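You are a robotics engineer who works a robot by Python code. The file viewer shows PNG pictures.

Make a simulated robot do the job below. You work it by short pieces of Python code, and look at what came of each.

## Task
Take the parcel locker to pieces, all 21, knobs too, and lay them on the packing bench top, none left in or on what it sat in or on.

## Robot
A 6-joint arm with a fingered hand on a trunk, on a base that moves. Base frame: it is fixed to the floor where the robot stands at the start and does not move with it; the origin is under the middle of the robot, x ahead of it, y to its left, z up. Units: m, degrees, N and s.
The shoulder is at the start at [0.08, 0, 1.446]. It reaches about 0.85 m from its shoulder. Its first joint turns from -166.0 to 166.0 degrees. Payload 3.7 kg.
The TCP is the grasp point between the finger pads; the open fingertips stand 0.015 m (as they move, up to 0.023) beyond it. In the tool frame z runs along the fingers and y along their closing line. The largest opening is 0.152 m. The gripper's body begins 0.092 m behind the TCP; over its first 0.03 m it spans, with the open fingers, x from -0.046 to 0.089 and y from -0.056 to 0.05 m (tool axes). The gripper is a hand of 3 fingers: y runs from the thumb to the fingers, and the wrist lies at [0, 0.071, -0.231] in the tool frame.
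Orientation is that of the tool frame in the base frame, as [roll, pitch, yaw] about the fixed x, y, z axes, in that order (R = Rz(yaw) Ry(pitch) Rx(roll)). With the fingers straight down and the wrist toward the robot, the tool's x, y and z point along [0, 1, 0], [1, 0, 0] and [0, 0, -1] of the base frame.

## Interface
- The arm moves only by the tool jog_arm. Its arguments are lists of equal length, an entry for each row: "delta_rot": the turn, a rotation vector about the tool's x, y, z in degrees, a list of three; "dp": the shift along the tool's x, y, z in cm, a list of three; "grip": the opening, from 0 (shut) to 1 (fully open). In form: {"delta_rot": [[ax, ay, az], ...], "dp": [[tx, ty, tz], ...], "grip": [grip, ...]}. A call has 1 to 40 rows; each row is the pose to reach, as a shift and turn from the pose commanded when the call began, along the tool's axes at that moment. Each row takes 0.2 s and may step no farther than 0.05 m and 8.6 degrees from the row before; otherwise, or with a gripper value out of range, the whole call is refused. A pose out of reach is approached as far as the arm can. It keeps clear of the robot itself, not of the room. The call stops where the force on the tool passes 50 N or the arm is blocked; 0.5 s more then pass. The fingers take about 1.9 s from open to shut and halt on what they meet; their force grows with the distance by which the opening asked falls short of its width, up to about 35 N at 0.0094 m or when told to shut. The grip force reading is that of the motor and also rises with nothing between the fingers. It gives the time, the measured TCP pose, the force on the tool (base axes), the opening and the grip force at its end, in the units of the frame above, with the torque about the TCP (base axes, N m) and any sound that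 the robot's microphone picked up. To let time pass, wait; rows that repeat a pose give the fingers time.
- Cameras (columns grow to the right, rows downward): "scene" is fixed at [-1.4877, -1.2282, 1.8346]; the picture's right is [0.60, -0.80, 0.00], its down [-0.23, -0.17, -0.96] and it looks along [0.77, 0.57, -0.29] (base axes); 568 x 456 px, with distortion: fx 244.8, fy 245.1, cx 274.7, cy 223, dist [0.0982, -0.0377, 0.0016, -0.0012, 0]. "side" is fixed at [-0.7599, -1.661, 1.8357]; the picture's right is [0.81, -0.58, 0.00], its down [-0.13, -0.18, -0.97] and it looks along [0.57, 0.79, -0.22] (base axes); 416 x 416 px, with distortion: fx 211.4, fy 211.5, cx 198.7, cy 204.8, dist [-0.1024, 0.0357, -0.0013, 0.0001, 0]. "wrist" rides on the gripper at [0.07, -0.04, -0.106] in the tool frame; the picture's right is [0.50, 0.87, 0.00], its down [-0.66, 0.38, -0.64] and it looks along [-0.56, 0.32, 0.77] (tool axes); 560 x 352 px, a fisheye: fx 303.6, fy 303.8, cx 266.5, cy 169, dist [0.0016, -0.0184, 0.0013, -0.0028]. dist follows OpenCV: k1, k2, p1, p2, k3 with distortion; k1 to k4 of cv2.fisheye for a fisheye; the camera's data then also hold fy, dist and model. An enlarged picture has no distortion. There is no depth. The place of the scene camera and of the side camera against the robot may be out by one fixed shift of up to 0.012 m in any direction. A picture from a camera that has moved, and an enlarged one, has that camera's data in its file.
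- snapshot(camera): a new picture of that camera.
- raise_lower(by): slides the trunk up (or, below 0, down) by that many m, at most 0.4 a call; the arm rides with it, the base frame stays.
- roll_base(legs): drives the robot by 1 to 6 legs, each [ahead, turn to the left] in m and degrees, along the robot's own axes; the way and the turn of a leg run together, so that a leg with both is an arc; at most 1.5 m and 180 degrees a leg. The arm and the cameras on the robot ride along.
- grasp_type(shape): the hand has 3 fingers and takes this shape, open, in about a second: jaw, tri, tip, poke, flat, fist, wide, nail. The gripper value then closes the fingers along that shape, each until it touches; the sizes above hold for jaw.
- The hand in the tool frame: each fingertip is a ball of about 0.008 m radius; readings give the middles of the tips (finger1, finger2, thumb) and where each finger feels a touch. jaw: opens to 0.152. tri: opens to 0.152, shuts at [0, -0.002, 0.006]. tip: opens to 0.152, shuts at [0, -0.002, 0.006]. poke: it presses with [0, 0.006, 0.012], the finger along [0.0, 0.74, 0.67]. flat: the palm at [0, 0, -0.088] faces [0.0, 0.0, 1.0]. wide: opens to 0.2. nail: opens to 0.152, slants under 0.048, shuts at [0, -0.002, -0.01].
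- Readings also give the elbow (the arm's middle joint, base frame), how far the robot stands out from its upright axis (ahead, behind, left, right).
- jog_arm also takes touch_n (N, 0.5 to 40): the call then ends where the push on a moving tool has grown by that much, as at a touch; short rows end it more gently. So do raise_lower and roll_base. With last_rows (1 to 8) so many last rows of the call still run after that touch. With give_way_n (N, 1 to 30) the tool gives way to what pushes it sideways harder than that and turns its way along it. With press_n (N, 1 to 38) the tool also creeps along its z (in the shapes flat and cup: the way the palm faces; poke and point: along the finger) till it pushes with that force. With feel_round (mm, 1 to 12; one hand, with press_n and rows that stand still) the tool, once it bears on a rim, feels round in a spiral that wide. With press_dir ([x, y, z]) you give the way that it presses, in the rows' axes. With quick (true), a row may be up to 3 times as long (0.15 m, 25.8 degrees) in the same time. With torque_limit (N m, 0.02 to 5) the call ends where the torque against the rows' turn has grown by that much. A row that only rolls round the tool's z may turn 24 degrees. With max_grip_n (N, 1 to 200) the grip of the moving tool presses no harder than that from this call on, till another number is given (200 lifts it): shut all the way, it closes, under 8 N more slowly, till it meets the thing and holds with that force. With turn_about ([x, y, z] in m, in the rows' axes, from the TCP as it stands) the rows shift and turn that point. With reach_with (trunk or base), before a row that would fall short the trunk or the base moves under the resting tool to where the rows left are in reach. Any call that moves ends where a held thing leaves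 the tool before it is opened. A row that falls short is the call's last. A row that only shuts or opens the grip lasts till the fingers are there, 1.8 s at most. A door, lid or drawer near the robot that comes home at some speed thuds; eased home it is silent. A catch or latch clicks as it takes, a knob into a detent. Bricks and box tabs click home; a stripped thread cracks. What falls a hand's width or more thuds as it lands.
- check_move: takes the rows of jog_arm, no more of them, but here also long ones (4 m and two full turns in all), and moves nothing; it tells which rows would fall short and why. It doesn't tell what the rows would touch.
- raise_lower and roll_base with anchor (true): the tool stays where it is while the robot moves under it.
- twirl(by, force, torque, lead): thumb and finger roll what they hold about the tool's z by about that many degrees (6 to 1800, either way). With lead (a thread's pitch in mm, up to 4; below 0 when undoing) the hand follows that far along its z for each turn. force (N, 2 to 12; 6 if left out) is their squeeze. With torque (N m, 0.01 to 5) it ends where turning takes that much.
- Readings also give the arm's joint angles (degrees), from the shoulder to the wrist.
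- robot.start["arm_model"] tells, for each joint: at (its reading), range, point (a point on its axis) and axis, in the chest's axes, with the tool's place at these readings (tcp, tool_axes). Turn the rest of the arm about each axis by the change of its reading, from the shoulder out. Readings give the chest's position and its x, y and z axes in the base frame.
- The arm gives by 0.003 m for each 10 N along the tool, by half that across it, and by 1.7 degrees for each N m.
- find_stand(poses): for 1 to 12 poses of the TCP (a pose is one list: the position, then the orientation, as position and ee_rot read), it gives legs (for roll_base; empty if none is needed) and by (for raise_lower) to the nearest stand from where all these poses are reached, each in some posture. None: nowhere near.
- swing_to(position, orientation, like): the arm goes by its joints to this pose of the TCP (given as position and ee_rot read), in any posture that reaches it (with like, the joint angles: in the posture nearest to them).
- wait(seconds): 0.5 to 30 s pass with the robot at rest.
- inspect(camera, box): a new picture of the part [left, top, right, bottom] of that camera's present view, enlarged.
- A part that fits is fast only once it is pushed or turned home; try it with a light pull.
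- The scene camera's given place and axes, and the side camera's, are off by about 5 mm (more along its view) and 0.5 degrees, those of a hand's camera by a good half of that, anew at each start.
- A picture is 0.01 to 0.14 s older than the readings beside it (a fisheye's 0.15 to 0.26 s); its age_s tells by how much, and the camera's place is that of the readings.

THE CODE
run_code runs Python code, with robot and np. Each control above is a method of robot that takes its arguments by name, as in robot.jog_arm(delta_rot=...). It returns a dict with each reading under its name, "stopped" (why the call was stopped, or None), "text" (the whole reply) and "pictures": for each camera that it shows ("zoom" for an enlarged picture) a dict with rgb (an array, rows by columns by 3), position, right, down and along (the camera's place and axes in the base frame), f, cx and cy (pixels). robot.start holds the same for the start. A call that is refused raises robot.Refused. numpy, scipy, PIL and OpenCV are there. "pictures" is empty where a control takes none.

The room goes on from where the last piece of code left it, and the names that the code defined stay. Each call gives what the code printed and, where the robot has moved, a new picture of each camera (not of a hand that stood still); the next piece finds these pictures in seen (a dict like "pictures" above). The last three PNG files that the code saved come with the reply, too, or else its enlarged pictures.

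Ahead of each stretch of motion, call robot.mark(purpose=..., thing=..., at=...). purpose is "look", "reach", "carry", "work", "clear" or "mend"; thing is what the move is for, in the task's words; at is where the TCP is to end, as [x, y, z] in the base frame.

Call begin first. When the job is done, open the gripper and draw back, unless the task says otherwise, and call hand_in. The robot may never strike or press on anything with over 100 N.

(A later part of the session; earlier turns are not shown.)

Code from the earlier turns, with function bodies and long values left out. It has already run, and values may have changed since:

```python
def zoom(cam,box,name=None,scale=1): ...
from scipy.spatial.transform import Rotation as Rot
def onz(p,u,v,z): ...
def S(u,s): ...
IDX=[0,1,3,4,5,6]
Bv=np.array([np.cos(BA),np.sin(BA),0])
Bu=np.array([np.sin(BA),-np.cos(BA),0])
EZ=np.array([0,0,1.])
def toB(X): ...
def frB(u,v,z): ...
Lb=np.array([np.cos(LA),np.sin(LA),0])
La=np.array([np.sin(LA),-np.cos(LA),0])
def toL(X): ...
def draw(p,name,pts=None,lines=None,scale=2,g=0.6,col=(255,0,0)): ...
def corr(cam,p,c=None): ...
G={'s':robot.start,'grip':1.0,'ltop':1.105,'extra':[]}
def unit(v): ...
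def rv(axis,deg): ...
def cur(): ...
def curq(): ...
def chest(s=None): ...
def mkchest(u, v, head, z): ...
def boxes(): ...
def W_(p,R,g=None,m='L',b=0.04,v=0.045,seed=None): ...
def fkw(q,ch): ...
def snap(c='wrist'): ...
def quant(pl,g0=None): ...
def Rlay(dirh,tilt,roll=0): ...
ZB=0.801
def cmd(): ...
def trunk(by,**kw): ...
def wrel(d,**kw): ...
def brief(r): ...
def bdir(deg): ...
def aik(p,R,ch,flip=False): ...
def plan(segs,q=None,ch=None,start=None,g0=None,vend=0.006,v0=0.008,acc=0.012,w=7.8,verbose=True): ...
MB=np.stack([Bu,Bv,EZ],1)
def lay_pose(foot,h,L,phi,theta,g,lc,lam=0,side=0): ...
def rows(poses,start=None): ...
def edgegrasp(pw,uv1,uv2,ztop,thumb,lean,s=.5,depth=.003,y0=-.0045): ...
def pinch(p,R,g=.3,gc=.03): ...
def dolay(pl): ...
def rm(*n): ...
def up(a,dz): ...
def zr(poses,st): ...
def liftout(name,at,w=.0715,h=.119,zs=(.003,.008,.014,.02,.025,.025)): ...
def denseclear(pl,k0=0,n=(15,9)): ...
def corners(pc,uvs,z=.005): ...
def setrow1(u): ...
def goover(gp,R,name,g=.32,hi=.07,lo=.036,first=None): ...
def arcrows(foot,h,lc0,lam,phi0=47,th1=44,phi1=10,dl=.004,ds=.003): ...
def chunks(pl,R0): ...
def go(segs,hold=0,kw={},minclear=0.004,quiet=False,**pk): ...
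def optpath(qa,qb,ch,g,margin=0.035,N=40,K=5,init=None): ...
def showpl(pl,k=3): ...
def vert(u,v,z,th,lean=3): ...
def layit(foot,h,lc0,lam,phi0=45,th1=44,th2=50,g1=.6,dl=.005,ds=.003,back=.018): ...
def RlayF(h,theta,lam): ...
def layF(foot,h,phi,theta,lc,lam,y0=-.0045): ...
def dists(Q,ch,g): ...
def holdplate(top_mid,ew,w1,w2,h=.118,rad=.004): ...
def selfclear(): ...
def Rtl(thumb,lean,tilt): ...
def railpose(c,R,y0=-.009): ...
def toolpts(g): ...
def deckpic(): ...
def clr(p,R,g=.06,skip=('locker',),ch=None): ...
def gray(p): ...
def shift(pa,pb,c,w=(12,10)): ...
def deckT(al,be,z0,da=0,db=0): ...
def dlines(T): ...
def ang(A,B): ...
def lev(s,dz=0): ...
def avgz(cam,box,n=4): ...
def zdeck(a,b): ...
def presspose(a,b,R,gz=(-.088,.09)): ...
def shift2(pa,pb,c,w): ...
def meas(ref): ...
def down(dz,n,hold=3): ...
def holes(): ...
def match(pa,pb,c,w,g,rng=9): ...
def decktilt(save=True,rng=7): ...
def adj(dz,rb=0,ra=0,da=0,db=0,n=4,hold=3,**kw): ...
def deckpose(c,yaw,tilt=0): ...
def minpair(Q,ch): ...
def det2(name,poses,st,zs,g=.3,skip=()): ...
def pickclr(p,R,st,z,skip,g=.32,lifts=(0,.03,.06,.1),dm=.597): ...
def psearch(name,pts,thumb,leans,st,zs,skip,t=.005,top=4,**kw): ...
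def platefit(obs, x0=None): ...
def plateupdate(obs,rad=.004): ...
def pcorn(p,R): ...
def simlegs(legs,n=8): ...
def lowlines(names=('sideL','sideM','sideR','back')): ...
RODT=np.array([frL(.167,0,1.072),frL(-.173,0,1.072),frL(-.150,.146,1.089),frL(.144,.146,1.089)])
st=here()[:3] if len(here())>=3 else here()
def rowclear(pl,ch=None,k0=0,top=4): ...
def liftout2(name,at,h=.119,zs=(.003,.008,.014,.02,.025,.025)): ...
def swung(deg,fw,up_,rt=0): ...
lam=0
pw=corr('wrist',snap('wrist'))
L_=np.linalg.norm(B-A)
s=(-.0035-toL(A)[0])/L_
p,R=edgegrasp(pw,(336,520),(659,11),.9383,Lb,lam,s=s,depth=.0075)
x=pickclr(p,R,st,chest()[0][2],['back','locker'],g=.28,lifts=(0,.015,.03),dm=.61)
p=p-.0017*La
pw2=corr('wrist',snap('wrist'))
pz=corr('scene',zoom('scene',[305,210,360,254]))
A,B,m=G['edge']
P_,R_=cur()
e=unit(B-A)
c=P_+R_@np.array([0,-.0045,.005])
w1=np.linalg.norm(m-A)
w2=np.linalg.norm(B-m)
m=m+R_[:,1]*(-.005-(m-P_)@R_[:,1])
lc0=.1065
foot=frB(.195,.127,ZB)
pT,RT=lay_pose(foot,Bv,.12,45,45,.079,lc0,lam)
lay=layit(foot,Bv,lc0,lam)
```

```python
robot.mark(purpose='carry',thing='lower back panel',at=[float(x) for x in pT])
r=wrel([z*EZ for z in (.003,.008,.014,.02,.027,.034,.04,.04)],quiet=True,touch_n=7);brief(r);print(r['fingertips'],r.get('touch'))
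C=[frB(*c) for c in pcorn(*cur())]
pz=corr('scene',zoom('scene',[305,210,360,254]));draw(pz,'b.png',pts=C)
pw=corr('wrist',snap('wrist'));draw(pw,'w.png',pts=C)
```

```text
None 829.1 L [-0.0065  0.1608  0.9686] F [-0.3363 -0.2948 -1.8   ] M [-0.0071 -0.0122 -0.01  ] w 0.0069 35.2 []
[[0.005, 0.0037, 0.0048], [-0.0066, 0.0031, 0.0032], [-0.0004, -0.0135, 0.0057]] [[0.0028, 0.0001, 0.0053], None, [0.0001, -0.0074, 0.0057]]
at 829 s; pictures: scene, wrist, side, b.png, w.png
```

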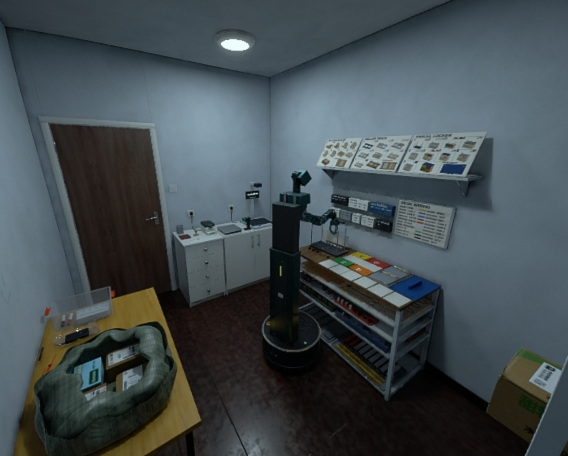

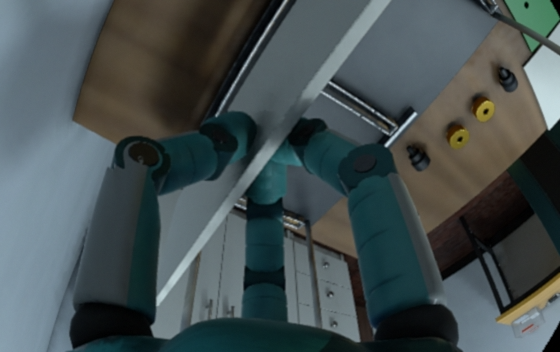

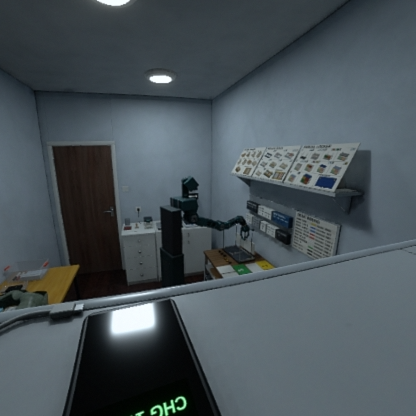

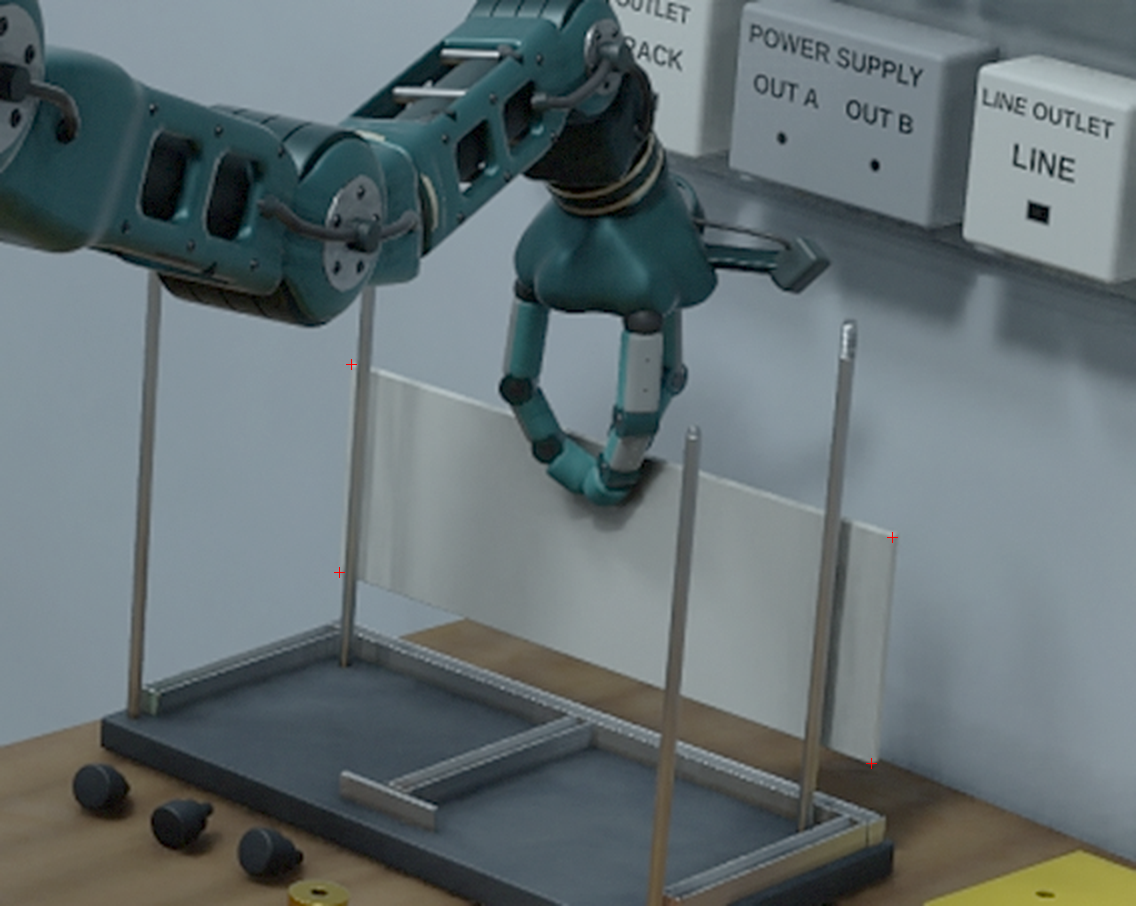

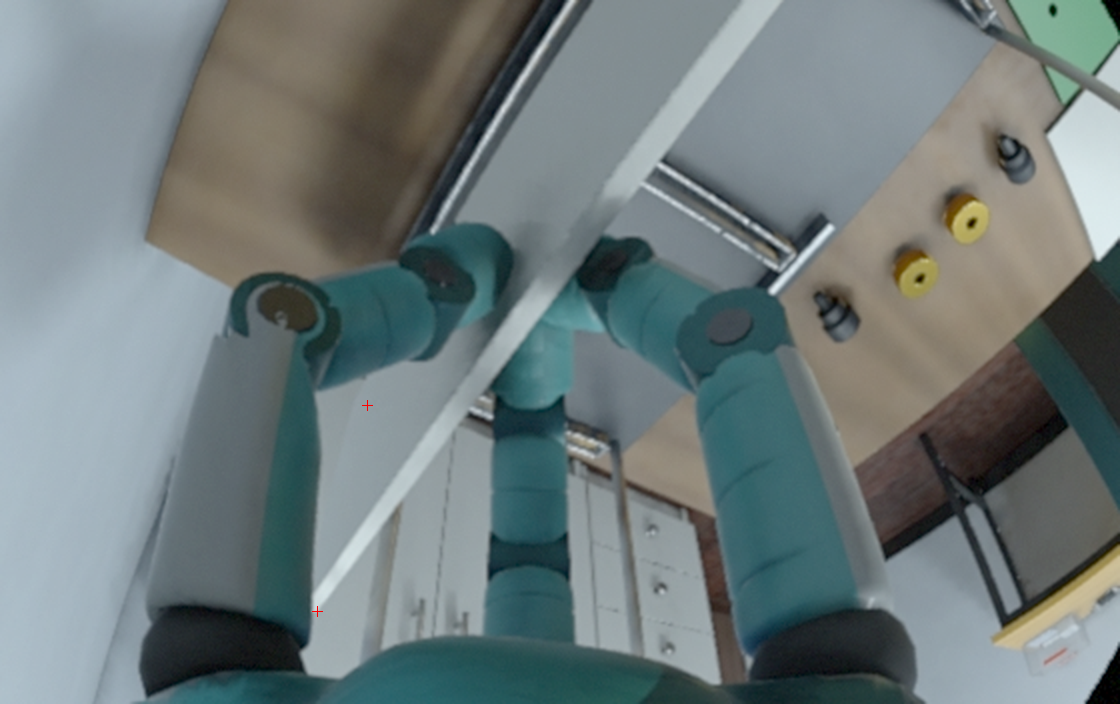

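```python
G['upright']=.3
def simcarry(cz,ztop,fw=.0,via=None,mg=.04,v=.034):
    ch=mkchest(*st,cz);p0,R0=cmd();p0=p0+(cz-chest()[0][2])*EZ;q0=aik(p0,R0,ch)[0]
    p1=p0.copy();p1[2]=ztop
    segs=[W_(p1,R0,b=.02,v=.03)]
    if fw: segs.append(W_(p1-fw*Lb+.005*EZ,R0,b=.03,v=.03))
    for x in (via or []): segs.append(x)
    sg=W_(pT+.02*EZ-.006*Bv,RT,m='O',v=v);sg['mg']=mg;segs.append(sg)
    pl=plan(segs,q=q0,ch=ch,start=(p0,R0),w=7.0,verbose=False)
    print(cz,ztop,G['info']['n'],G['info']['margin'],G['info']['err'],rowclear(pl,ch=ch,k0=0,top=7),'\n   ',denseclear(pl,0,n=(41,13)));return segs,pl,G['QR']
import time as _t;t0=_t.time()
o=simcarry(1.47,1.23,fw=.04);showpl(o[1],2);print(_t.time()-t0)
```

```text
1.47 1.23 53 [138.  55.  31. 108.   5.   2.] 0.0 [((0.006, 'held', 24), 'rodFL'), ((0.011, 'held', 50), 'smalls'), ((0.015, 'held', 0), 'rodL'), ((0.015, 'held', 0), 'rodR'), ((0.02, 'cam', 0), 'wallbox'), ((0.021, 'held', 51), 'bench'), ((0.023, 'held', 51), 'row1')] 
    [('bench', 0.024), ('smalls', 0.013), ('rodFL', -0.004), ('rodL', 0.017), ('rodR', 0.016), ('row1', 0.027)]
0 [0.192 0.393 1.142] z [ 0.  0. -1.] thumb [-0.09  1.    0.  ] [   3.   61.   45.   -8.  -67. -168.] tilt 0
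2 [0.192 0.393 1.197] z [ 0.  0. -1.] thumb [-0.09  1.    0.  ] [   3.   64.   49.   -8.  -74. -169.] tilt 0
4 [0.194 0.377 1.232] z [ 0.  0. -1.] thumb [-0.09  1.    0.  ] [   3.   64.   59.   -8.  -83. -170.] tilt 0
6 [0.178 0.334 1.235] z [-0.   -0.01 -1.  ] thumb [-0.1   1.   -0.01] [   0.   58.   74.   -9.  -93. -169.] tilt 1
8 [0.139 0.279 1.234] z [ 0.01 -0.01 -1.  ] thumb [-0.04  1.   -0.01] [  -7.   53.   85.  -16. -101. -164.] tilt 0
10 [0.102 0.222 1.225] z [ 0.01  0.01 -1.  ] thumb [-0.03  1.    0.01] [ -15.   48.   95.  -22. -107. -160.] tilt 1
12 [0.072 0.172 1.21 ] z [ 0.01 -0.02 -1.  ] thumb [-0.2   0.98 -0.02] [ -19.   44.  102.  -18. -109. -164.] tilt 1
14 [0.059 0.135 1.185] z [-0.04 -0.04 -1.  ] thumb [-0.15  0.99 -0.03] [ -23.   38.  107.  -20. -110. -157.] tilt 3
16 [0.063 0.132 1.174] z [-0.08 -0.01 -1.  ] thumb [ 0.03  1.   -0.01] [ -24.   36.  108.  -26. -110. -149.] tilt 5
18 [0.068 0.133 1.164] z [-0.12  0.03 -0.99] thumb [0.2  0.98 0.01] [ -25.   34.  109.  -31. -110. -141.] tilt 7
20 [0.075 0.138 1.156] z [-0.15  0.09 -0.98] thumb [0.37 0.93 0.03] [ -25.   31.  110.  -37. -110. -132.] tilt 10
22 [0.083 0.143 1.149] z [-0.18  0.16 -0.97] thumb [0.53 0.85 0.05] [ -25.   29.  111.  -41. -110. -124.] tilt 14
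24 [0.092 0.15  1.142] z [-0.19  0.25 -0.95] thumb [0.66 0.74 0.06] [ -26.   27.  112.  -46. -110. -114.] tilt 19
26 [0.103 0.156 1.135] z [-0.2   0.34 -0.92] thumb [0.78 0.62 0.06] [ -26.   25.  113.  -50. -110. -105.] tilt 24
28 [0.116 0.162 1.128] z [-0.2   0.44 -0.88] thumb [0.87 0.49 0.04] [ -26.   22.  113.  -53. -110.  -94.] tilt 29
30 [0.129 0.167 1.12 ] z [-0.19  0.53 -0.83] thumb [0.94 0.35 0.01] [ -26.   19.  114.  -55. -110.  -83.] tilt 35
32 [0.143 0.168 1.11 ] z [-0.19  0.61 -0.77] thumb [ 0.97  0.22 -0.06] [ -26.   15.  115.  -56. -110.  -71.] tilt 40
34 [0.156 0.165 1.095] z [-0.18  0.68 -0.71] thumb [ 0.98  0.09 -0.16] [ -26.   11.  116.  -54. -110.  -57.] tilt 45
36 [0.166 0.157 1.075] z [-0.19  0.73 -0.66] thumb [ 0.96 -0.02 -0.29] [ -25.    7.  116.  -50. -109.  -43.] tilt 49
38 [0.172 0.145 1.051] z [-0.2   0.76 -0.62] thumb [ 0.9  -0.12 -0.43] [ -25.    2.  116.  -44. -108.  -29.] tilt 52
40 [0.175 0.13  1.026] z [-0.2   0.77 -0.61] thumb [ 0.81 -0.22 -0.55] [ -25.   -1.  116.  -37. -107.  -16.] tilt 53
42 [0.177 0.114 1.001] z [-0.2   0.77 -0.61] thumb [ 0.69 -0.33 -0.64] [ -25.   -4.  115.  -29. -105.   -4.] tilt 53
44 [0.179 0.099 0.978] z [-0.18  0.77 -0.61] thumb [ 0.56 -0.44 -0.71] [ -25.   -6.  113.  -23. -102.    8.] tilt 52
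46 [0.182 0.084 0.956] z [-0.14  0.77 -0.63] thumb [ 0.41 -0.53 -0.74] [-25.  -8. 111. -17. -99.  19.] tilt 51
48 [0.186 0.07  0.936] z [-0.09  0.75 -0.65] thumb [ 0.25 -0.62 -0.75] [-26.  -9. 109. -11. -96.  30.] tilt 49
50 [0.192 0.055 0.916] z [-0.03  0.73 -0.69] thumb [ 0.09 -0.68 -0.73] [-26. -10. 107.  -6. -94.  40.] tilt 47
52 [0.195 0.046 0.905] z [-0.    0.71 -0.71] thumb [-0.   -0.71 -0.71] [-26. -11. 106.  -4. -92.  46.] tilt 45
51.01864242553711
at 829 s; pictures: none, as the robot has not moved
```

```python
import re
tx=robot.start['text'];print([s for s in re.split(r'(?<=[.;\n]) ',tx) if 'trunk' in s.lower() or 'chest' in s.lower()][:6]);print([k for k in robot.start.keys()])
p0,R0=cmd()
def Ryaw(deg,tilt=0):
    Rz=Rot.from_rotvec(-np.radians(deg)*EZ).as_matrix();return Rot.from_rotvec(np.radians(tilt)*Bu).as_matrix()@Rz@R0
for cz in (1.47,1.53,1.58):
  ch=mkchest(*st,cz);print('chest',cz,'lay',aik(pT,RT,ch)[0].round(),round(aik(pT,RT,ch)[1],3))
  for (u,v,z) in ((.2,.32,1.23),(.2,.2,1.22),(.2,.15,1.2),(.2,.25,1.12),(.2,.15,1.1),(.2,.11,1.02),(.2,.11,.99)):
    o=[]
    for yaw in (0,30,60,90,120,150,175):
        for tl in range(0,70,3):
            q,d=aik(frB(u,v,z),Ryaw(yaw,tl),ch)
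            if q is not None and q[4]>-110: break
        o.append(tl)
    print('   ',(u,v,z),o)
```

```text
['time: 0.0\nposition: [0.5372, 0.0412, 0.9239]\nee_rot: [-180.0, 0.0, 90.0]\nforce: [0.5, 0.6, -0.5]\nmoment: [0.02, -0.01, 0.03]\nwidth: 0.152\nfinger_force: 0.0\nshape: jaw\nfingertips: [[0.0729, 0.0422, 0.0062], [-0.0732, 0.0419, 0.0068], [-0.0006, -0.084, 0.0056]]\njoint angles: [-4.4, 50.1, 0.0, 25.2, 3.1, -115.2, 4.7]\nelbow: [0.3643, 0.0215, 1.2533]\ntrunk travel left (down, up): [-0.806, 0.034]\nrobot x, y, heading: [0.0002, -0.0002, -0.2]\nstands out: [0.66, 0.268, 0.304, 0.304]\nchest position: [0.0005, -0.0014, 1.446]\nchest axes: [[1.0, 0.0, 0.0], [0.0, 1.0, 0.0], [0.0, 0.0, 1.0]]']
['stopped', 'text', 'time', 'position', 'ee_rot', 'force', 'moment', 'width', 'finger_force', 'shape', 'fingertips', 'joint angles', 'elbow', 'trunk travel left (down, up)', 'robot x, y, heading', 'stands out', 'chest position', 'chest axes', 'pictures', 'arm_model']
chest 1.47 lay [-25. -10. 101.  -4. -88.  45.] 0.442
    (0.2, 0.32, 1.23) [0, 0, 0, 36, 63, 69, 69]
    (0.2, 0.2, 1.22) [9, 15, 30, 54, 69, 69, 69]
    (0.2, 0.15, 1.2) [12, 18, 33, 57, 69, 69, 69]
    (0.2, 0.25, 1.12) [0, 0, 0, 33, 57, 66, 66]
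    (0.2, 0.15, 1.1) [0, 0, 18, 48, 66, 69, 66]
    (0.2, 0.11, 1.02) [0, 0, 9, 42, 60, 60, 54]
    (0.2, 0.11, 0.99) [0, 0, 0, 36, 54, 54, 48]
chest 1.53 lay [-25.  -7.  85.  -4. -74.  46.] 0.494
    (0.2, 0.32, 1.23) [0, 0, 0, 27, 54, 66, 66]
    (0.2, 0.2, 1.22) [0, 3, 21, 48, 69, 69, 69]
    (0.2, 0.15, 1.2) [0, 6, 24, 54, 69, 69, 69]
    (0.2, 0.25, 1.12) [0, 0, 0, 21, 48, 54, 54]
    (0.2, 0.15, 1.1) [0, 0, 6, 39, 57, 60, 57]
    (0.2, 0.11, 1.02) [0, 0, 0, 27, 48, 48, 45]
    (0.2, 0.11, 0.99) [0, 0, 0, 18, 39, 42, 36]
chest 1.58 lay [-25.  -3.  69.  -4. -62.  47.] 0.538
    (0.2, 0.32, 1.23) [0, 0, 0, 0, 45, 57, 57]
    (0.2, 0.2, 1.22) [0, 0, 12, 42, 60, 66, 66]
    (0.2, 0.15, 1.2) [0, 0, 15, 48, 66, 69, 66]
    (0.2, 0.25, 1.12) [0, 0, 0, 0, 36, 45, 45]
    (0.2, 0.15, 1.1) [0, 0, 0, 27, 48, 51, 48]
    (0.2, 0.11, 1.02) [0, 0, 0, 9, 33, 36, 33]
    (0.2, 0.11, 0.99) [0, 0, 0, 0, 21, 27, 24]
at 829 s; pictures: none, as the robot has not moved
```

```python
def RlayF(h,theta): return Rlay(h,theta)@rv([0,0,1],180)
for cz in (1.475,1.44,1.40,1.36):
    ch=mkchest(*st,cz);hd=G['held'];G['held']=None
    for (v,z,th,g_) in ((.107,.925,80,0),(.07,.905,60,0),(.045,.88,45,0),(.02,.826,45,.22),(.0,.835,50,.6),(.02,.826,55,.22),(.02,.826,62,.22)):
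        R_=RlayF(Bv,th);print(cz,v,z,th,(R_[:,2]@MB).round(2),clr(frB(.195,v,z),R_,g=g_,ch=ch,skip=('bench',)),round(aik(frB(.195,v,z),R_,ch)[1],3))
    G['held']=hd
```

```text
1.475 0.107 0.925 80 [ 0.    0.17 -0.98] (['upper/column 0.077', 'tip/smalls 0.091', 'tip/locker 0.122'], array([ -17.,   -3.,  102.,  -32.,  -60., -137.])) 0.439
1.475 0.07 0.905 60 [-0.    0.5  -0.87] (['upper/column 0.031', 'tip/smalls 0.090', 'tip/locker 0.141'], array([-34., -14.,  97., -70., -54., -96.])) 0.456
1.475 0.045 0.88 45 [-0.    0.71 -0.71] (['upper/column 0.042', 'tip/smalls 0.092', 'tip/locker 0.155'], array([-50., -13.,  78., -94., -70., -65.])) 0.514
1.475 0.02 0.826 45 [-0.    0.71 -0.71] (['upper/column 0.066', 'tip/smalls 0.088', 'knuckle/row1 0.138'], array([-58.,  -7.,  58., -94., -77., -51.])) 0.563
1.475 0.0 0.835 50 [-0.    0.64 -0.77] (['upper/column 0.054', 'tip/smalls 0.092', 'knuckle/row1 0.131'], array([-61., -11.,  70., -86., -77., -60.])) 0.537
1.475 0.02 0.826 55 [-0.    0.57 -0.82] (['upper/column 0.050', 'tip/smalls 0.085', 'knuckle/row1 0.140'], array([-51., -11.,  72., -86., -66., -64.])) 0.532
1.475 0.02 0.826 62 [-0.    0.47 -0.88] (['upper/column 0.043', 'tip/smalls 0.084', 'knuckle/row1 0.141'], array([-45., -12.,  78., -78., -59., -75.])) 0.514
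1.44 0.107 0.925 80 [ 0.    0.17 -0.98] (['upper/column 0.079', 'tip/smalls 0.091', 'tip/locker 0.122'], array([ -17.,   -2.,  109.,  -30.,  -66., -141.])) 0.413
1.44 0.07 0.905 60 [-0.    0.5  -0.87] (['upper/column 0.026', 'tip/smalls 0.090', 'tip/locker 0.141'], array([ -34.,  -15.,  105.,  -65.,  -57., -105.])) 0.426
1.44 0.045 0.88 45 [-0.    0.71 -0.71] (['upper/column 0.031', 'tip/smalls 0.092', 'tip/locker 0.155'], array([-50., -16.,  89., -91., -69., -74.])) 0.482
1.44 0.02 0.826 45 [-0.    0.71 -0.71] (['upper/column 0.050', 'tip/smalls 0.088', 'knuckle/row1 0.138'], array([-58., -12.,  72., -92., -77., -61.])) 0.53
1.44 0.0 0.835 50 [-0.    0.64 -0.77] (['upper/column 0.043', 'tip/smalls 0.092', 'knuckle/row1 0.131'], array([-61., -15.,  82., -84., -78., -68.])) 0.504
1.44 0.02 0.826 55 [-0.    0.57 -0.82] (['upper/column 0.037', 'tip/smalls 0.085', 'knuckle/row1 0.140'], array([-51., -15.,  84., -82., -67., -73.])) 0.499
1.44 0.02 0.826 62 [-0.    0.47 -0.88] (['upper/column 0.031', 'tip/smalls 0.084', 'knuckle/row1 0.141'], array([-45., -15.,  89., -73., -61., -83.])) 0.481
1.4 0.107 0.925 80 [ 0.    0.17 -0.98] (['upper/column 0.082', 'tip/smalls 0.091', 'tip/locker 0.122'], array([ -17.,   -0.,  116.,  -28.,  -74., -146.])) 0.385
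1.4 0.07 0.905 60 [-0.    0.5  -0.87] (['upper/column 0.025', 'tip/smalls 0.090', 'tip/locker 0.141'], array([ -34.,  -15.,  114.,  -61.,  -61., -114.])) 0.391
1.4 0.045 0.88 45 [-0.    0.71 -0.71] (['upper/column 0.022', 'tip/smalls 0.092', 'tip/locker 0.155'], array([-50., -18., 100., -88., -69., -83.])) 0.445
1.4 0.02 0.826 45 [-0.    0.71 -0.71] (['upper/column 0.038', 'tip/smalls 0.088', 'knuckle/row1 0.138'], array([-58., -16.,  86., -89., -77., -70.])) 0.492
1.4 0.0 0.835 50 [-0.    0.64 -0.77] (['upper/column 0.034', 'tip/smalls 0.092', 'knuckle/row1 0.131'], array([-61., -18.,  94., -82., -79., -77.])) 0.466
1.4 0.02 0.826 55 [-0.    0.57 -0.82] (['upper/column 0.026', 'tip/smalls 0.085', 'knuckle/row1 0.140'], array([-51., -17.,  95., -79., -68., -83.])) 0.462
1.4 0.02 0.826 62 [-0.    0.47 -0.88] (['upper/column 0.021', 'tip/smalls 0.084', 'knuckle/row1 0.141'], array([-45., -17., 100., -69., -64., -93.])) 0.445
1.36 0.107 0.925 80 [ 0.    0.17 -0.98] (['upper/column 0.088', 'tip/smalls 0.091', 'tip/locker 0.122'], array([ -17.,    2.,  122.,  -28.,  -82., -150.])) 0.359
1.36 0.07 0.905 60 [-0.    0.5  -0.87] (['upper/column 0.028', 'tip/smalls 0.090', 'tip/locker 0.141'], array([ -34.,  -14.,  122.,  -57.,  -65., -122.])) 0.358
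1.36 0.045 0.88 45 [-0.    0.71 -0.71] (['upper/column 0.017', 'tip/smalls 0.092', 'tip/locker 0.155'], array([-50., -20., 110., -85., -70., -92.])) 0.409
1.36 0.02 0.826 45 [-0.    0.71 -0.71] (['upper/column 0.029', 'tip/smalls 0.088', 'knuckle/row1 0.138'], array([-58., -19.,  97., -87., -77., -79.])) 0.455
1.36 0.0 0.835 50 [-0.    0.64 -0.77] (['upper/column 0.028', 'tip/smalls 0.092', 'knuckle/row1 0.131'], array([-61., -20., 104., -81., -80., -86.])) 0.429
1.36 0.02 0.826 55 [-0.    0.57 -0.82] (['upper/column 0.019', 'tip/smalls 0.085', 'knuckle/row1 0.140'], array([-51., -19., 106., -75., -70., -91.])) 0.425
1.36 0.02 0.826 62 [-0.    0.47 -0.88] (['upper/column 0.016', 'tip/smalls 0.084', 'knuckle/row1 0.141'], array([ -45.,  -19.,  110.,  -65.,  -67., -101.])) 0.409
at 829 s; pictures: none, as the robot has not moved
```

```python
def lay_poseF(foot,h,phi,theta,g,lc):
    h=unit(h);R=RlayF(h,theta);f=np.radians(phi)
    ball=foot+lc*(-np.cos(f)*h+np.sin(f)*EZ)+0.008*(-np.sin(f)*h-np.cos(f)*EZ)
    return ball-R@np.array([0,0.0045+0.038*g,0.006]),R
def layF(foot,h,lc0,phi0=45,th1=43,th2=47,phi1=10.3,g1=.55,dl=.005,ds=.003,back=.022,p0=None):
    out=[]
    for t,g,gc in ((0,0,None),(.05,0,None),(.12,.11,.22),(.22,.2,.22),(.36,.22,.22),(.52,.22,.22),(.68,.22,.22),(.82,.22,.22),(.93,.22,.22),(1,.22,.22)):
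        p,R=lay_poseF(foot,h,phi0+t*(phi1-phi0),phi0+t*(th1-phi0),g,lc0+dl*t+ds*np.clip((t-.12)/.3,0,1));out.append((p,R,G['grip'] if gc is None else gc))
    B0=out[-1][0]+out[-1][1]@np.array([0,.0045+.038*.22,.006]);sh=[]
    for t,s in ((.15,.05),(.35,.18),(.55,.38),(.75,.6),(.9,.83),(1,1)):
        g=.22+t*(g1-.22);R=RlayF(h,th1+t*(th2-th1));sh.append((B0-back*s*unit(h)+.0003*t*EZ-R@np.array([0,.0045+.038*g,.006]),R,g))
    p0=cmd()[0] if p0 is None else p0;n=int(np.linalg.norm(p0-out[0][0])/.012)
    return [(p0+(out[0][0]-p0)*t,out[0][1],G['grip']) for t in np.linspace(0,1,n+2)[1:-1]]+out+sh
foot=frB(.195,.129,ZB);hh=bdir(90-.3);lc0=.1065
pT,RT=lay_poseF(foot,hh,45,45,0,lc0);print(pcorn(pT,RT))
cz=1.475;ch=mkchest(*st,cz);p0,R0=cmd();p0=p0+(cz-chest()[0][2])*EZ;q0=aik(p0,R0,ch)[0];print(toB(p0),q0.round())
def mkF(p0,R0):
    p1=p0.copy();p1[2]=1.228
    return [W_(p1,R0,b=.022,v=.032),W_(frB(.193,.29,1.232),R0,b=.04,v=.036),W_(frB(.193,.155,1.205),RlayF(bdir(92),72),b=.05,v=.036),W_(frB(.195,.085,1.06),RlayF(hh,60),b=.05,v=.036),W_(pT+.02*EZ-.006*hh,RT,v=.03)]
segs=mkF(p0,R0)
pl=plan(segs,q=q0,ch=ch,start=(p0,R0),w=7.0,verbose=True);print(rowclear(pl,ch=ch,k0=0,top=9),'\n   ',denseclear(pl,0,n=(41,13)));showpl(pl,2)
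lay=layF(foot,hh,lc0,p0=segs[-1]['p']);hd=G['held'];G['held']=None
for x in lay: print(toB(x[0]),round(x[2],2),clr(x[0],x[1],g=x[2],ch=ch,skip=()))
G['held']=hd
```

```text
[array([ 0.2798, -0.0412,  0.8902]), array([ 0.1954, -0.0414,  0.8064]), array([0.2818, 0.3018, 0.8875]), array([0.1973, 0.3016, 0.8037])]
[0.1922 0.3932 1.1328] [   3.   60.   43.   -8.  -64. -168.]
{'n': 39, 'err': 0.0, 'margin': array([116.,  49.,  14.,  97.,  53.,  54.]), 'clear': (0.02, 'cam/wallbox', 0), 'free': None, 'minq5': 15, 'qend': array([  48.,   36.,   49.,   63.,  -53., -118.])}
[((-0.009, 'held', 37), 'locker'), ((-0.0, 'held', 37), 'smalls'), ((0.015, 'held', 0), 'rodL'), ((0.015, 'held', 0), 'rodR'), ((0.02, 'cam', 0), 'wallbox'), ((0.021, 'held', 37), 'bench'), ((0.038, 'cam', 37), 'rodFR'), ((0.053, 'held', 8), 'rodFL'), ((0.075, 'cam', 0), 'wall')] 
    [('bench', 0.023), ('locker', -0.007), ('smalls', 0.002), ('rodL', 0.017), ('rodR', 0.016)]
0 [0.192 0.393 1.147] z [ 0.  0. -1.] thumb [-0.09  1.    0.  ] [ 11.  71.  63. -19. -15.  20.] tilt 0
2 [0.192 0.393 1.205] z [ 0.  0. -1.] thumb [-0.09  1.    0.  ] [ 11.  75.  67. -19. -24.  19.] tilt 0
4 [0.192 0.366 1.229] z [ 0.  0. -1.] thumb [-0.09  1.    0.  ] [ 10.  71.  81. -19. -34.  18.] tilt 0
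6 [0.193 0.319 1.231] z [ 0.  0. -1.] thumb [-0.09  1.    0.  ] [  9.  64.  99. -20. -45.  17.] tilt 0
8 [0.193 0.278 1.23 ] z [-0.02  0.02 -1.  ] thumb [-0.22  0.98  0.02] [  9.  58. 113. -15. -51.  12.] tilt 2
10 [0.193 0.261 1.226] z [-0.06  0.04 -1.  ] thumb [-0.4   0.92  0.06] [ 11.  54. 120.  -5. -52.   6.] tilt 5
12 [0.193 0.244 1.223] z [-0.1   0.05 -0.99] thumb [-0.56  0.82  0.1 ] [ 13.  51. 125.   5. -53.  -0.] tilt 7
14 [0.193 0.227 1.219] z [-0.15  0.06 -0.99] thumb [-0.7   0.7   0.14] [ 15.  49. 128.  16. -54.  -6.] tilt 9
16 [0.193 0.21  1.216] z [-0.19  0.05 -0.98] thumb [-0.82  0.55  0.19] [ 18.  47. 131.  27. -55. -12.] tilt 12
18 [0.193 0.193 1.213] z [-0.23  0.04 -0.97] thumb [-0.9   0.38  0.23] [ 20.  45. 131.  37. -57. -18.] tilt 14
20 [0.193 0.176 1.209] z [-0.27  0.02 -0.96] thumb [-0.94  0.19  0.27] [ 22.  44. 131.  47. -60. -24.] tilt 16
22 [0.193 0.154 1.196] z [-0.31 -0.   -0.95] thumb [-0.95  0.01  0.31] [ 23.  41. 131.  56. -62. -31.] tilt 19
24 [0.194 0.12  1.133] z [-0.41 -0.01 -0.91] thumb [-0.91 -0.01  0.41] [ 26.  28. 133.  58. -56. -42.] tilt 24
26 [0.199 0.095 1.067] z [-0.49 -0.   -0.87] thumb [-0.87 -0.    0.49] [ 30.  18. 128.  61. -50. -56.] tilt 30
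28 [0.22  0.097 1.015] z [-0.56  0.   -0.83] thumb [-0.83  0.    0.56] [ 35.  16. 116.  65. -49. -71.] tilt 34
30 [0.241 0.108 0.975] z [-0.61  0.   -0.79] thumb [-0.79  0.    0.61] [ 40.  18. 101.  67. -51. -83.] tilt 38
32 [0.258 0.116 0.944] z [-0.65  0.   -0.76] thumb [-0.76  0.    0.65] [ 44.  22.  87.  67. -53. -94.] tilt 41
34 [0.271 0.122 0.921] z [-0.68  0.   -0.73] thumb [-0.73  0.    0.68] [  46.   27.   72.   66.  -53. -104.] tilt 43
36 [0.28  0.127 0.904] z [-0.7   0.   -0.71] thumb [-0.71  0.    0.7 ] [  47.   33.   58.   64.  -53. -113.] tilt 45
38 [0.283 0.129 0.898] z [-0.71  0.   -0.71] thumb [-0.71  0.    0.71] [  48.   36.   49.   63.  -53. -118.] tilt 45
[0.28   0.1286 0.8881] 0.0 None
[0.277  0.1286 0.8781] 0.0 None
[0.2793 0.1286 0.8758] 0.0 None
[0.2794 0.1286 0.8754] 0.22 None
[0.282  0.1285 0.8734] 0.22 None
[0.288  0.1285 0.8671] 0.22 None
[0.2939 0.1285 0.8581] 0.22 None
[0.2985 0.1285 0.8482] 0.22 None
[0.3017 0.1284 0.8392] 0.22 None
[0.3037 0.1284 0.8318] 0.22 None
[0.3047 0.1284 0.8271] 0.22 None
[0.3044 0.1284 0.8285] 0.27 None
[0.3053 0.1284 0.8302] 0.34 None
[0.3077 0.1284 0.8319] 0.4 None
[0.3104 0.1284 0.8336] 0.47 None
[0.3139 0.1284 0.8348] 0.52 None
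[0.3166 0.1284 0.8356] 0.55 None
at 829 s; pictures: none, as the robot has not moved
```

```python
import types,builtins,dis
def gl(code):
    s=set(i.argval for i in dis.get_instructions(code) if i.opname=='LOAD_GLOBAL')
    for c_ in code.co_consts:
        if isinstance(c_,types.CodeType): s|=gl(c_)
    return s
use={}
for n_,f_ in list(globals().items()):
    if isinstance(f_,types.FunctionType) and f_.__globals__ is globals():
        for g__ in gl(f_.__code__):
            if g__ in globals() and not callable(globals()[g__]) and not isinstance(globals()[g__],types.ModuleType): use.setdefault(g__,[]).append(n_)
for k_,v_ in use.items(): print(k_,v_[:6])
```

```text
robot ['zoom', 'show', 'run', 'chk', 'snap', 'go']
AX ['fk', 'fkv']
TCP0 ['fk', 'fkv']
q0 ['fk', 'fkv']
PT ['fk', 'fkv']
R00 ['fk', 'fkv']
RNG ['ik', 'sim', 'plan', 'marg', 'optpath']
BO ['toB', 'frB', 'setframes', 'boxes', 'setrow1']
Bv ['toB', 'frB', 'boxes', 'put_knob', 'bdir', 'thumb_ang']
Bu ['toB', 'frB', 'boxes', 'bdir', 'thumb_ang', 'deckpose']
EZ ['frB', 'frL', 'mkchest', 'boxes', 'Rlay', 'release_small']
Lb ['toL', 'frL', 'boxes', 'fL', 'put_knob', 'to_knob']
LO ['toL', 'frL', 'setframes', 'boxes', 'Lbox']
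La ['toL', 'frL', 'boxes', 'fL', 'adj', 'swung']
OBS ['addobs', 'ba', 'resid']
CC ['corr', 'ba']
LEVEL ['ba']
PT3 ['ba', 'setframes', 'resid']
LA ['setframes']
BA ['setframes', 'mkchest', 'drive', 'here']
G ['cur', 'curq', 'chest', 'boxes', 'path', 'upd']
IDX ['curq']
ZB ['boxes', 'put_nut', 'corners', 'setrow1']
HR ['bodypts', 'toolpts']
HB ['bodypts', 'toolpts']
BN ['clearance', 'plan', 'rowclear']
Z ['stroke', 'wrel', 'release_small', 'nstroke', 'spin', 'take_nut']
RP ['put_knob']
RK ['to_knob']
CAP ['rim_pose']
cRt ['roofpose']
ML ['Lbox', 'presspose', 'deckT']
MB ['showpl', 'setrow1']
TIP ['presspose']
K ['deckpic']
pn ['clr', 'det2', 'pickclr']
bn ['clr']
am ['dlines']
used ['walk']
n_ ['walk']
mid ['lev']
rvd ['lev']
RC0 ['lev']
PC0 ['lev']
sc ['shift2']
FE3 ['meas']
HUV ['holes']
P0 ['decktilt']
DC ['decktilt']
FEPOS ['decktilt']
DW ['decktilt']
D0 ['decktilt']
RL ['deckpose']
HC ['deckpose']
p0 ['swung']
piv ['swung']
R0 ['swung', 'Ryaw']
st ['simcarry']
pT ['simcarry', 'mkF']
RT ['simcarry', 'mkF']
hh ['mkF']
at 829 s; pictures: none, as the robot has not moved
```

```python
q0=np.array(robot.start['arm_model']['at'])[IDX];print(q0,fkw(curq(),chest())[0]-cur()[0],aik(*cur(),chest())[0].round(1),curq())
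foot=frB(.195,.129,ZB);hh=bdir(.3);lc0=.1065
pT,RT=lay_poseF(foot,hh,45,45,0,lc0);print(pcorn(pT,RT))
cz=1.475;ch=mkchest(*st,cz);p0,R0=cmd();p0=p0+(cz-chest()[0][2])*EZ;qs=aik(p0,R0,ch)[0];print(toB(p0),qs.round())
def mkF(p0,R0):
    p1=p0.copy();p1[2]=1.228
    return [W_(p1,R0,b=.022,v=.032),W_(frB(.193,.29,1.232),R0,b=.04,v=.036),W_(frB(.193,.155,1.205),RlayF(bdir(2),72),b=.05,v=.036),W_(frB(.195,.085,1.06),RlayF(hh,60),b=.05,v=.036),W_(pT+.02*EZ-.006*hh,RT,v=.03)]
segs=mkF(p0,R0)
pl=plan(segs,q=qs,ch=ch,start=(p0,R0),w=7.0,verbose=True);print(rowclear(pl,ch=ch,k0=0,top=9),'\n   ',denseclear(pl,0,n=(41,13)));showpl(pl,2)
lay=layF(foot,hh,lc0,p0=segs[-1]['p']);hd=G['held'];G['held']=None
for x in lay: print(toB(x[0]),round(x[2],2),clr(x[0],x[1],g=x[2],ch=ch,skip=()))
G['held']=hd
```

```text
[  -4.42   50.12   25.16    3.14 -115.17    4.72] [ 0.0007  0.0011 -0.0006] [   3.2   60.5   42.4   -8.3  -63.9 -167.7] [   3.1   60.5   42.2   -8.4  -63.6 -167.5]
[array([0.0257, 0.0424, 0.8902]), array([0.0247, 0.1268, 0.8064]), array([0.3687, 0.044 , 0.8875]), array([0.3676, 0.1285, 0.8037])]
[0.1922 0.3932 1.1328] [   3.   60.   43.   -8.  -64. -168.]
{'n': 28, 'err': 0.0, 'margin': array([113.,  48.,  11.,  72.,  11.,   2.]), 'clear': (0.017, 'upper/column', 22), 'free': None, 'minq5': 61, 'qend': array([-51., -15.,  84., -92., -70., -70.])}
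[((0.013, 'held', 25), 'smalls'), ((0.015, 'held', 0), 'rodL'), ((0.015, 'held', 0), 'rodR'), ((0.017, 'upper', 20), 'column'), ((0.02, 'cam', 0), 'wallbox'), ((0.021, 'held', 26), 'bench'), ((0.021, 'held', 26), 'row1'), ((0.025, 'held', 12), 'rodFL'), ((0.034, 'held', 11), 'rodFR')] 
    [('bench', 0.024), ('smalls', 0.014), ('row2', 0.048), ('rodFR', 0.037), ('rodFL', 0.026), ('rodL', 0.017), ('rodR', 0.016), ('row1', 0.025)]
0 [0.192 0.393 1.146] z [ 0.  0. -1.] thumb [-0.09  1.    0.  ] [   3.   61.   45.   -8.  -66. -168.] tilt 0
2 [0.192 0.393 1.202] z [ 0.  0. -1.] thumb [-0.09  1.    0.  ] [   3.   64.   49.   -8.  -74. -169.] tilt 0
4 [0.192 0.369 1.229] z [ 0.  0. -1.] thumb [-0.09  1.    0.  ] [   3.   62.   62.   -8.  -84. -170.] tilt 0
6 [0.193 0.325 1.231] z [ 0.  0. -1.] thumb [-0.09  1.    0.  ] [   1.   54.   79.   -9.  -95. -170.] tilt 0
8 [0.193 0.276 1.229] z [-0.    0.04 -1.  ] thumb [-0.08  1.    0.04] [  -1.   47.   96.  -11. -102. -170.] tilt 2
10 [0.193 0.23  1.22 ] z [-0.01  0.14 -0.99] thumb [-0.07  0.99  0.14] [  -5.   38.  113.  -16. -104. -170.] tilt 8
12 [0.192 0.172 1.202] z [-0.01  0.27 -0.96] thumb [-0.04  0.96  0.27] [ -12.   25.  130.  -25. -102. -168.] tilt 16
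14 [0.194 0.128 1.15 ] z [-0.01  0.38 -0.92] thumb [-0.02  0.92  0.38] [ -19.    8.  136.  -33.  -88. -159.] tilt 23
16 [0.195 0.1   1.09 ] z [-0.    0.46 -0.89] thumb [-0.01  0.89  0.46] [ -26.   -5.  133.  -44.  -74. -143.] tilt 28
18 [0.195 0.082 1.045] z [-0.    0.52 -0.85] thumb [-0.    0.85  0.52] [ -32.  -13.  126.  -55.  -66. -127.] tilt 32
20 [0.195 0.071 1.009] z [-0.    0.57 -0.82] thumb [-0.    0.82  0.57] [ -36.  -16.  118.  -65.  -62. -113.] tilt 35
22 [0.195 0.062 0.975] z [-0.    0.61 -0.79] thumb [-0.    0.79  0.61] [-41. -18. 110. -75. -62. -99.] tilt 38
24 [0.195 0.052 0.939] z [-0.    0.66 -0.75] thumb [-0.    0.75  0.66] [-45. -17.  99. -84. -64. -85.] tilt 41
26 [0.195 0.043 0.905] z [-0.    0.7  -0.72] thumb [-0.    0.72  0.7 ] [-50. -16.  87. -91. -69. -72.] tilt 45
[0.1954 0.044  0.8881] 0.0 (['upper/column 0.039', 'tip/bench 0.071', 'tip/smalls 0.097'], array([-50., -14.,  81., -93., -69., -67.]))
[0.1954 0.047  0.8781] 0.0 (['upper/column 0.042', 'tip/bench 0.061', 'tip/smalls 0.089'], array([-49., -13.,  78., -95., -69., -65.]))
[0.1954 0.0447 0.8758] 0.0 (['upper/column 0.043', 'tip/bench 0.059', 'tip/smalls 0.090'], array([-50., -13.,  77., -95., -70., -64.]))
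[0.1954 0.0446 0.8754] 0.22 (['upper/column 0.044', 'tip/bench 0.052', 'tip/smalls 0.088'], array([-50., -13.,  77., -95., -70., -64.]))
[0.1955 0.042  0.8734] 0.22 (['upper/column 0.045', 'tip/bench 0.050', 'tip/smalls 0.088'], array([-51., -13.,  76., -95., -71., -63.]))
[0.1955 0.036  0.8671] 0.22 (['tip/bench 0.044', 'upper/column 0.047', 'tip/smalls 0.089'], array([-53., -12.,  73., -95., -73., -61.]))
[0.1955 0.0301 0.8581] 0.22 (['tip/bench 0.035', 'upper/column 0.052', 'tip/smalls 0.089'], array([-55., -11.,  70., -95., -75., -59.]))
[0.1955 0.0255 0.8482] 0.22 (['tip/bench 0.025', 'upper/column 0.057', 'tip/smalls 0.089'], array([-57., -10.,  65., -95., -77., -56.]))
[0.1956 0.0223 0.8392] 0.22 (['tip/bench 0.016', 'upper/column 0.062', 'tip/smalls 0.089'], array([-58.,  -8.,  61., -95., -78., -53.]))
[0.1956 0.0203 0.8318] 0.22 (['tip/bench 0.009', 'upper/column 0.066', 'tip/smalls 0.089'], array([-59.,  -7.,  57., -95., -79., -50.]))
[0.1956 0.0193 0.8271] 0.22 (['tip/bench 0.004', 'upper/column 0.069', 'tip/smalls 0.089'], array([-59.,  -6.,  55., -95., -80., -48.]))
[0.1956 0.0196 0.8285] 0.27 (['tip/bench 0.004', 'upper/column 0.067', 'tip/smalls 0.087'], array([-59.,  -7.,  57., -95., -79., -50.]))
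[0.1956 0.0187 0.8302] 0.34 (['tip/bench 0.004', 'upper/column 0.064', 'tip/smalls 0.086'], array([-58.,  -8.,  59., -94., -78., -51.]))
[0.1956 0.0163 0.8319] 0.4 (['tip/bench 0.004', 'upper/column 0.062', 'tip/smalls 0.086'], array([-59.,  -9.,  61., -93., -78., -53.]))
[0.1956 0.0136 0.8336] 0.47 (['tip/bench 0.004', 'upper/column 0.059', 'tip/smalls 0.086'], array([-59.,  -9.,  63., -92., -77., -54.]))
[0.1956 0.0101 0.8348] 0.52 (['tip/bench 0.005', 'upper/column 0.058', 'tip/smalls 0.088'], array([-60., -10.,  65., -91., -78., -55.]))
[0.1956 0.0074 0.8356] 0.55 (['tip/bench 0.006', 'upper/column 0.057', 'tip/smalls 0.090'], array([-60., -10.,  66., -90., -78., -56.]))
at 829 s; pictures: none, as the robot has not moved
```

```python
def mkF(p0,R0,w3=(.185,.11,1.05,68),w4=(.19,.07,.935,57)):
    p1=p0.copy();p1[2]=1.228
    s=[W_(p1,R0,b=.022,v=.032),W_(frB(.19,.29,1.232),RlayF(bdir(0),88),b=.04,v=.036),W_(frB(.185,.155,1.207),RlayF(bdir(-2),74),b=.05,v=.036),W_(frB(*w3[:3]),RlayF(hh,w3[3]),b=.05,v=.036)]
    if w4: s.append(W_(frB(*w4[:3]),RlayF(hh,w4[3]),b=.03,v=.03))
    return s+[W_(pT+.02*EZ-.006*hh,RT,v=.03)]
for w3,w4 in (((.185,.11,1.05,68),(.19,.07,.935,57)),((.17,.11,1.05,68),(.18,.07,.935,57)),((.17,.12,1.05,70),(.185,.075,.925,58)),((.16,.11,1.03,64),None)):
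    segs=mkF(p0,R0,w3,w4)
    pl=plan(segs,q=qs,ch=ch,start=(p0,R0),w=7.0,verbose=False);print(G['info']['n'],G['info']['margin'],rowclear(pl,ch=ch,k0=0,top=9),'\n   ',denseclear(pl,0,n=(41,13)))
```

```text
28 [113.  50.  15.  72.  10.   3.] [((0.011, 'held', 24), 'smalls'), ((0.015, 'held', 0), 'rodL'), ((0.015, 'held', 0), 'rodR'), ((0.019, 'held', 12), 'rodFL'), ((0.02, 'cam', 0), 'wallbox'), ((0.021, 'held', 26), 'bench'), ((0.021, 'held', 26), 'row1'), ((0.026, 'upper', 23), 'column'), ((0.04, 'held', 9), 'rodFR')] 
    [('bench', 0.023), ('smalls', 0.013), ('row2', 0.048), ('rodFR', 0.042), ('rodFL', 0.019), ('rodL', 0.017), ('rodR', 0.016), ('row1', 0.024)]
28 [113.  51.  16.  72.  10.   3.] [((0.011, 'held', 24), 'smalls'), ((0.015, 'held', 0), 'rodL'), ((0.015, 'held', 0), 'rodR'), ((0.018, 'held', 12), 'rodFL'), ((0.02, 'cam', 0), 'wallbox'), ((0.021, 'held', 26), 'bench'), ((0.021, 'held', 26), 'row1'), ((0.031, 'upper', 23), 'column'), ((0.04, 'held', 10), 'rodFR')] 
    [('bench', 0.023), ('smalls', 0.013), ('row2', 0.048), ('rodFR', 0.042), ('rodFL', 0.019), ('rodL', 0.017), ('rodR', 0.016), ('row1', 0.024)]
28 [113.  51.  17.  72.  10.   3.] [((0.006, 'held', 23), 'smalls'), ((0.015, 'held', 0), 'rodL'), ((0.015, 'held', 0), 'rodR'), ((0.018, 'held', 12), 'rodFL'), ((0.02, 'cam', 0), 'wallbox'), ((0.021, 'held', 26), 'bench'), ((0.021, 'held', 26), 'row1'), ((0.03, 'upper', 23), 'column'), ((0.04, 'held', 9), 'rodFR')] 
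    [('bench', 0.023), ('smalls', 0.008), ('row2', 0.047), ('rodFR', 0.042), ('rodFL', 0.018), ('rodL', 0.017), ('rodR', 0.016), ('row1', 0.024)]
27 [113.  50.  16.  72.  10.   3.] [((0.012, 'held', 24), 'smalls'), ((0.015, 'held', 0), 'rodL'), ((0.015, 'held', 0), 'rodR'), ((0.018, 'held', 12), 'rodFL'), ((0.02, 'cam', 0), 'wallbox'), ((0.021, 'held', 25), 'bench'), ((0.021, 'held', 25), 'row1'), ((0.029, 'upper', 22), 'column'), ((0.04, 'held', 9), 'rodFR')] 
    [('bench', 0.024), ('smalls', 0.014), ('row2', 0.048), ('rodFR', 0.042), ('rodFL', 0.018), ('rodL', 0.017), ('rodR', 0.016), ('row1', 0.025)]
at 829 s; pictures: none, as the robot has not moved
```

```python
print(G['s']['trunk travel left (down, up)'],chest()[0])
r=trunk(min(.16,G['s']['trunk travel left (down, up)'][1]-.003));brief(r);print(r.get('touch'),chest()[0])
p0,R0=cmd();p1=p0.copy();p1[2]=1.228
segs=[W_(p1,R0,b=.022,v=.032),W_(frB(.19,.29,1.234),RlayF(bdir(0),88),b=.04,v=.034),W_(frB(.183,.15,1.214),RlayF(bdir(-2),73),b=.05,v=.034),W_(frB(.16,.105,1.03),RlayF(hh,63),b=.05,v=.034),W_(pT+.022*EZ-.009*hh,RT,v=.028)]
pl=plan(segs,start=cmd(),w=7.0,verbose=True);print(rowclear(pl,k0=0,top=9),'\n   ',denseclear(pl,0,n=(41,13)))
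print(robot.check_move(**rows(quant(pl),cmd()))['text'])
C=[frB(*c) for c in pcorn(*cur())]
pz=corr('scene',zoom('scene',[303,198,363,246]));draw(pz,'b.png',pts=C+list(RODT))
pw=corr('wrist',snap('wrist'));draw(pw,'w.png',pts=C+list(RODT))
```

```text
[-0.674, 0.166] [ 0.1262 -0.208   1.313 ]
{'stopped': None, 'time': 832.0, 'position': [0.851, -0.2557, 1.1288], 'force': [-0.3, 0.4, -1.0], 'moment': [0.0, 0.02, -0.01], 'width': 0.0075, 'finger_force': 34.7, 'joint angles': [3.2, 60.9, 0.0, 41.9, -8.3, -63.7, -167.5]} L [-0.0062  0.1618  1.1288] B [0.1911 0.3939 1.1288] chest z 1.471
   touch : [[0.0024, 0.0008, 0.0049], None, [-0.0003, -0.0078, 0.0066]]
   stops so far : 1
None 832.0 L [-0.0062  0.1618  1.1288] F [-0.311  -0.3915 -1.    ] M [-0.0193 -0.0051 -0.01  ] w 0.0075 34.7 []
[[0.0024, 0.0008, 0.0049], None, [-0.0003, -0.0078, 0.0066]] [ 0.1252 -0.2098  1.471 ]
{'n': 29, 'err': 0.0, 'margin': array([112.,  50.,  14.,  73.,   9.,   3.]), 'clear': (0.019, 'cam/wallbox', 0), 'free': None, 'minq5': 61, 'qend': array([-52., -16.,  86., -91., -71., -71.])}
[((0.015, 'held', 0), 'rodL'), ((0.015, 'held', 26), 'smalls'), ((0.017, 'held', 0), 'rodR'), ((0.019, 'cam', 0), 'wallbox'), ((0.022, 'held', 13), 'rodFL'), ((0.023, 'held', 27), 'bench'), ((0.023, 'held', 27), 'row1'), ((0.029, 'upper', 24), 'column'), ((0.045, 'held', 10), 'rodFR')] 
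    [('bench', 0.026), ('smalls', 0.017), ('rodFR', 0.047), ('rodFL', 0.024), ('rodL', 0.017), ('rodR', 0.017), ('row1', 0.026)]
every row is in reach
fingertips at the last pose, as now bent (base frame): [[0.515, -0.143, 0.893], [0.517, -0.132, 0.894], [0.528, -0.142, 0.904]]
at 832 s; pictures: scene, wrist, side, b.png, w.png
```

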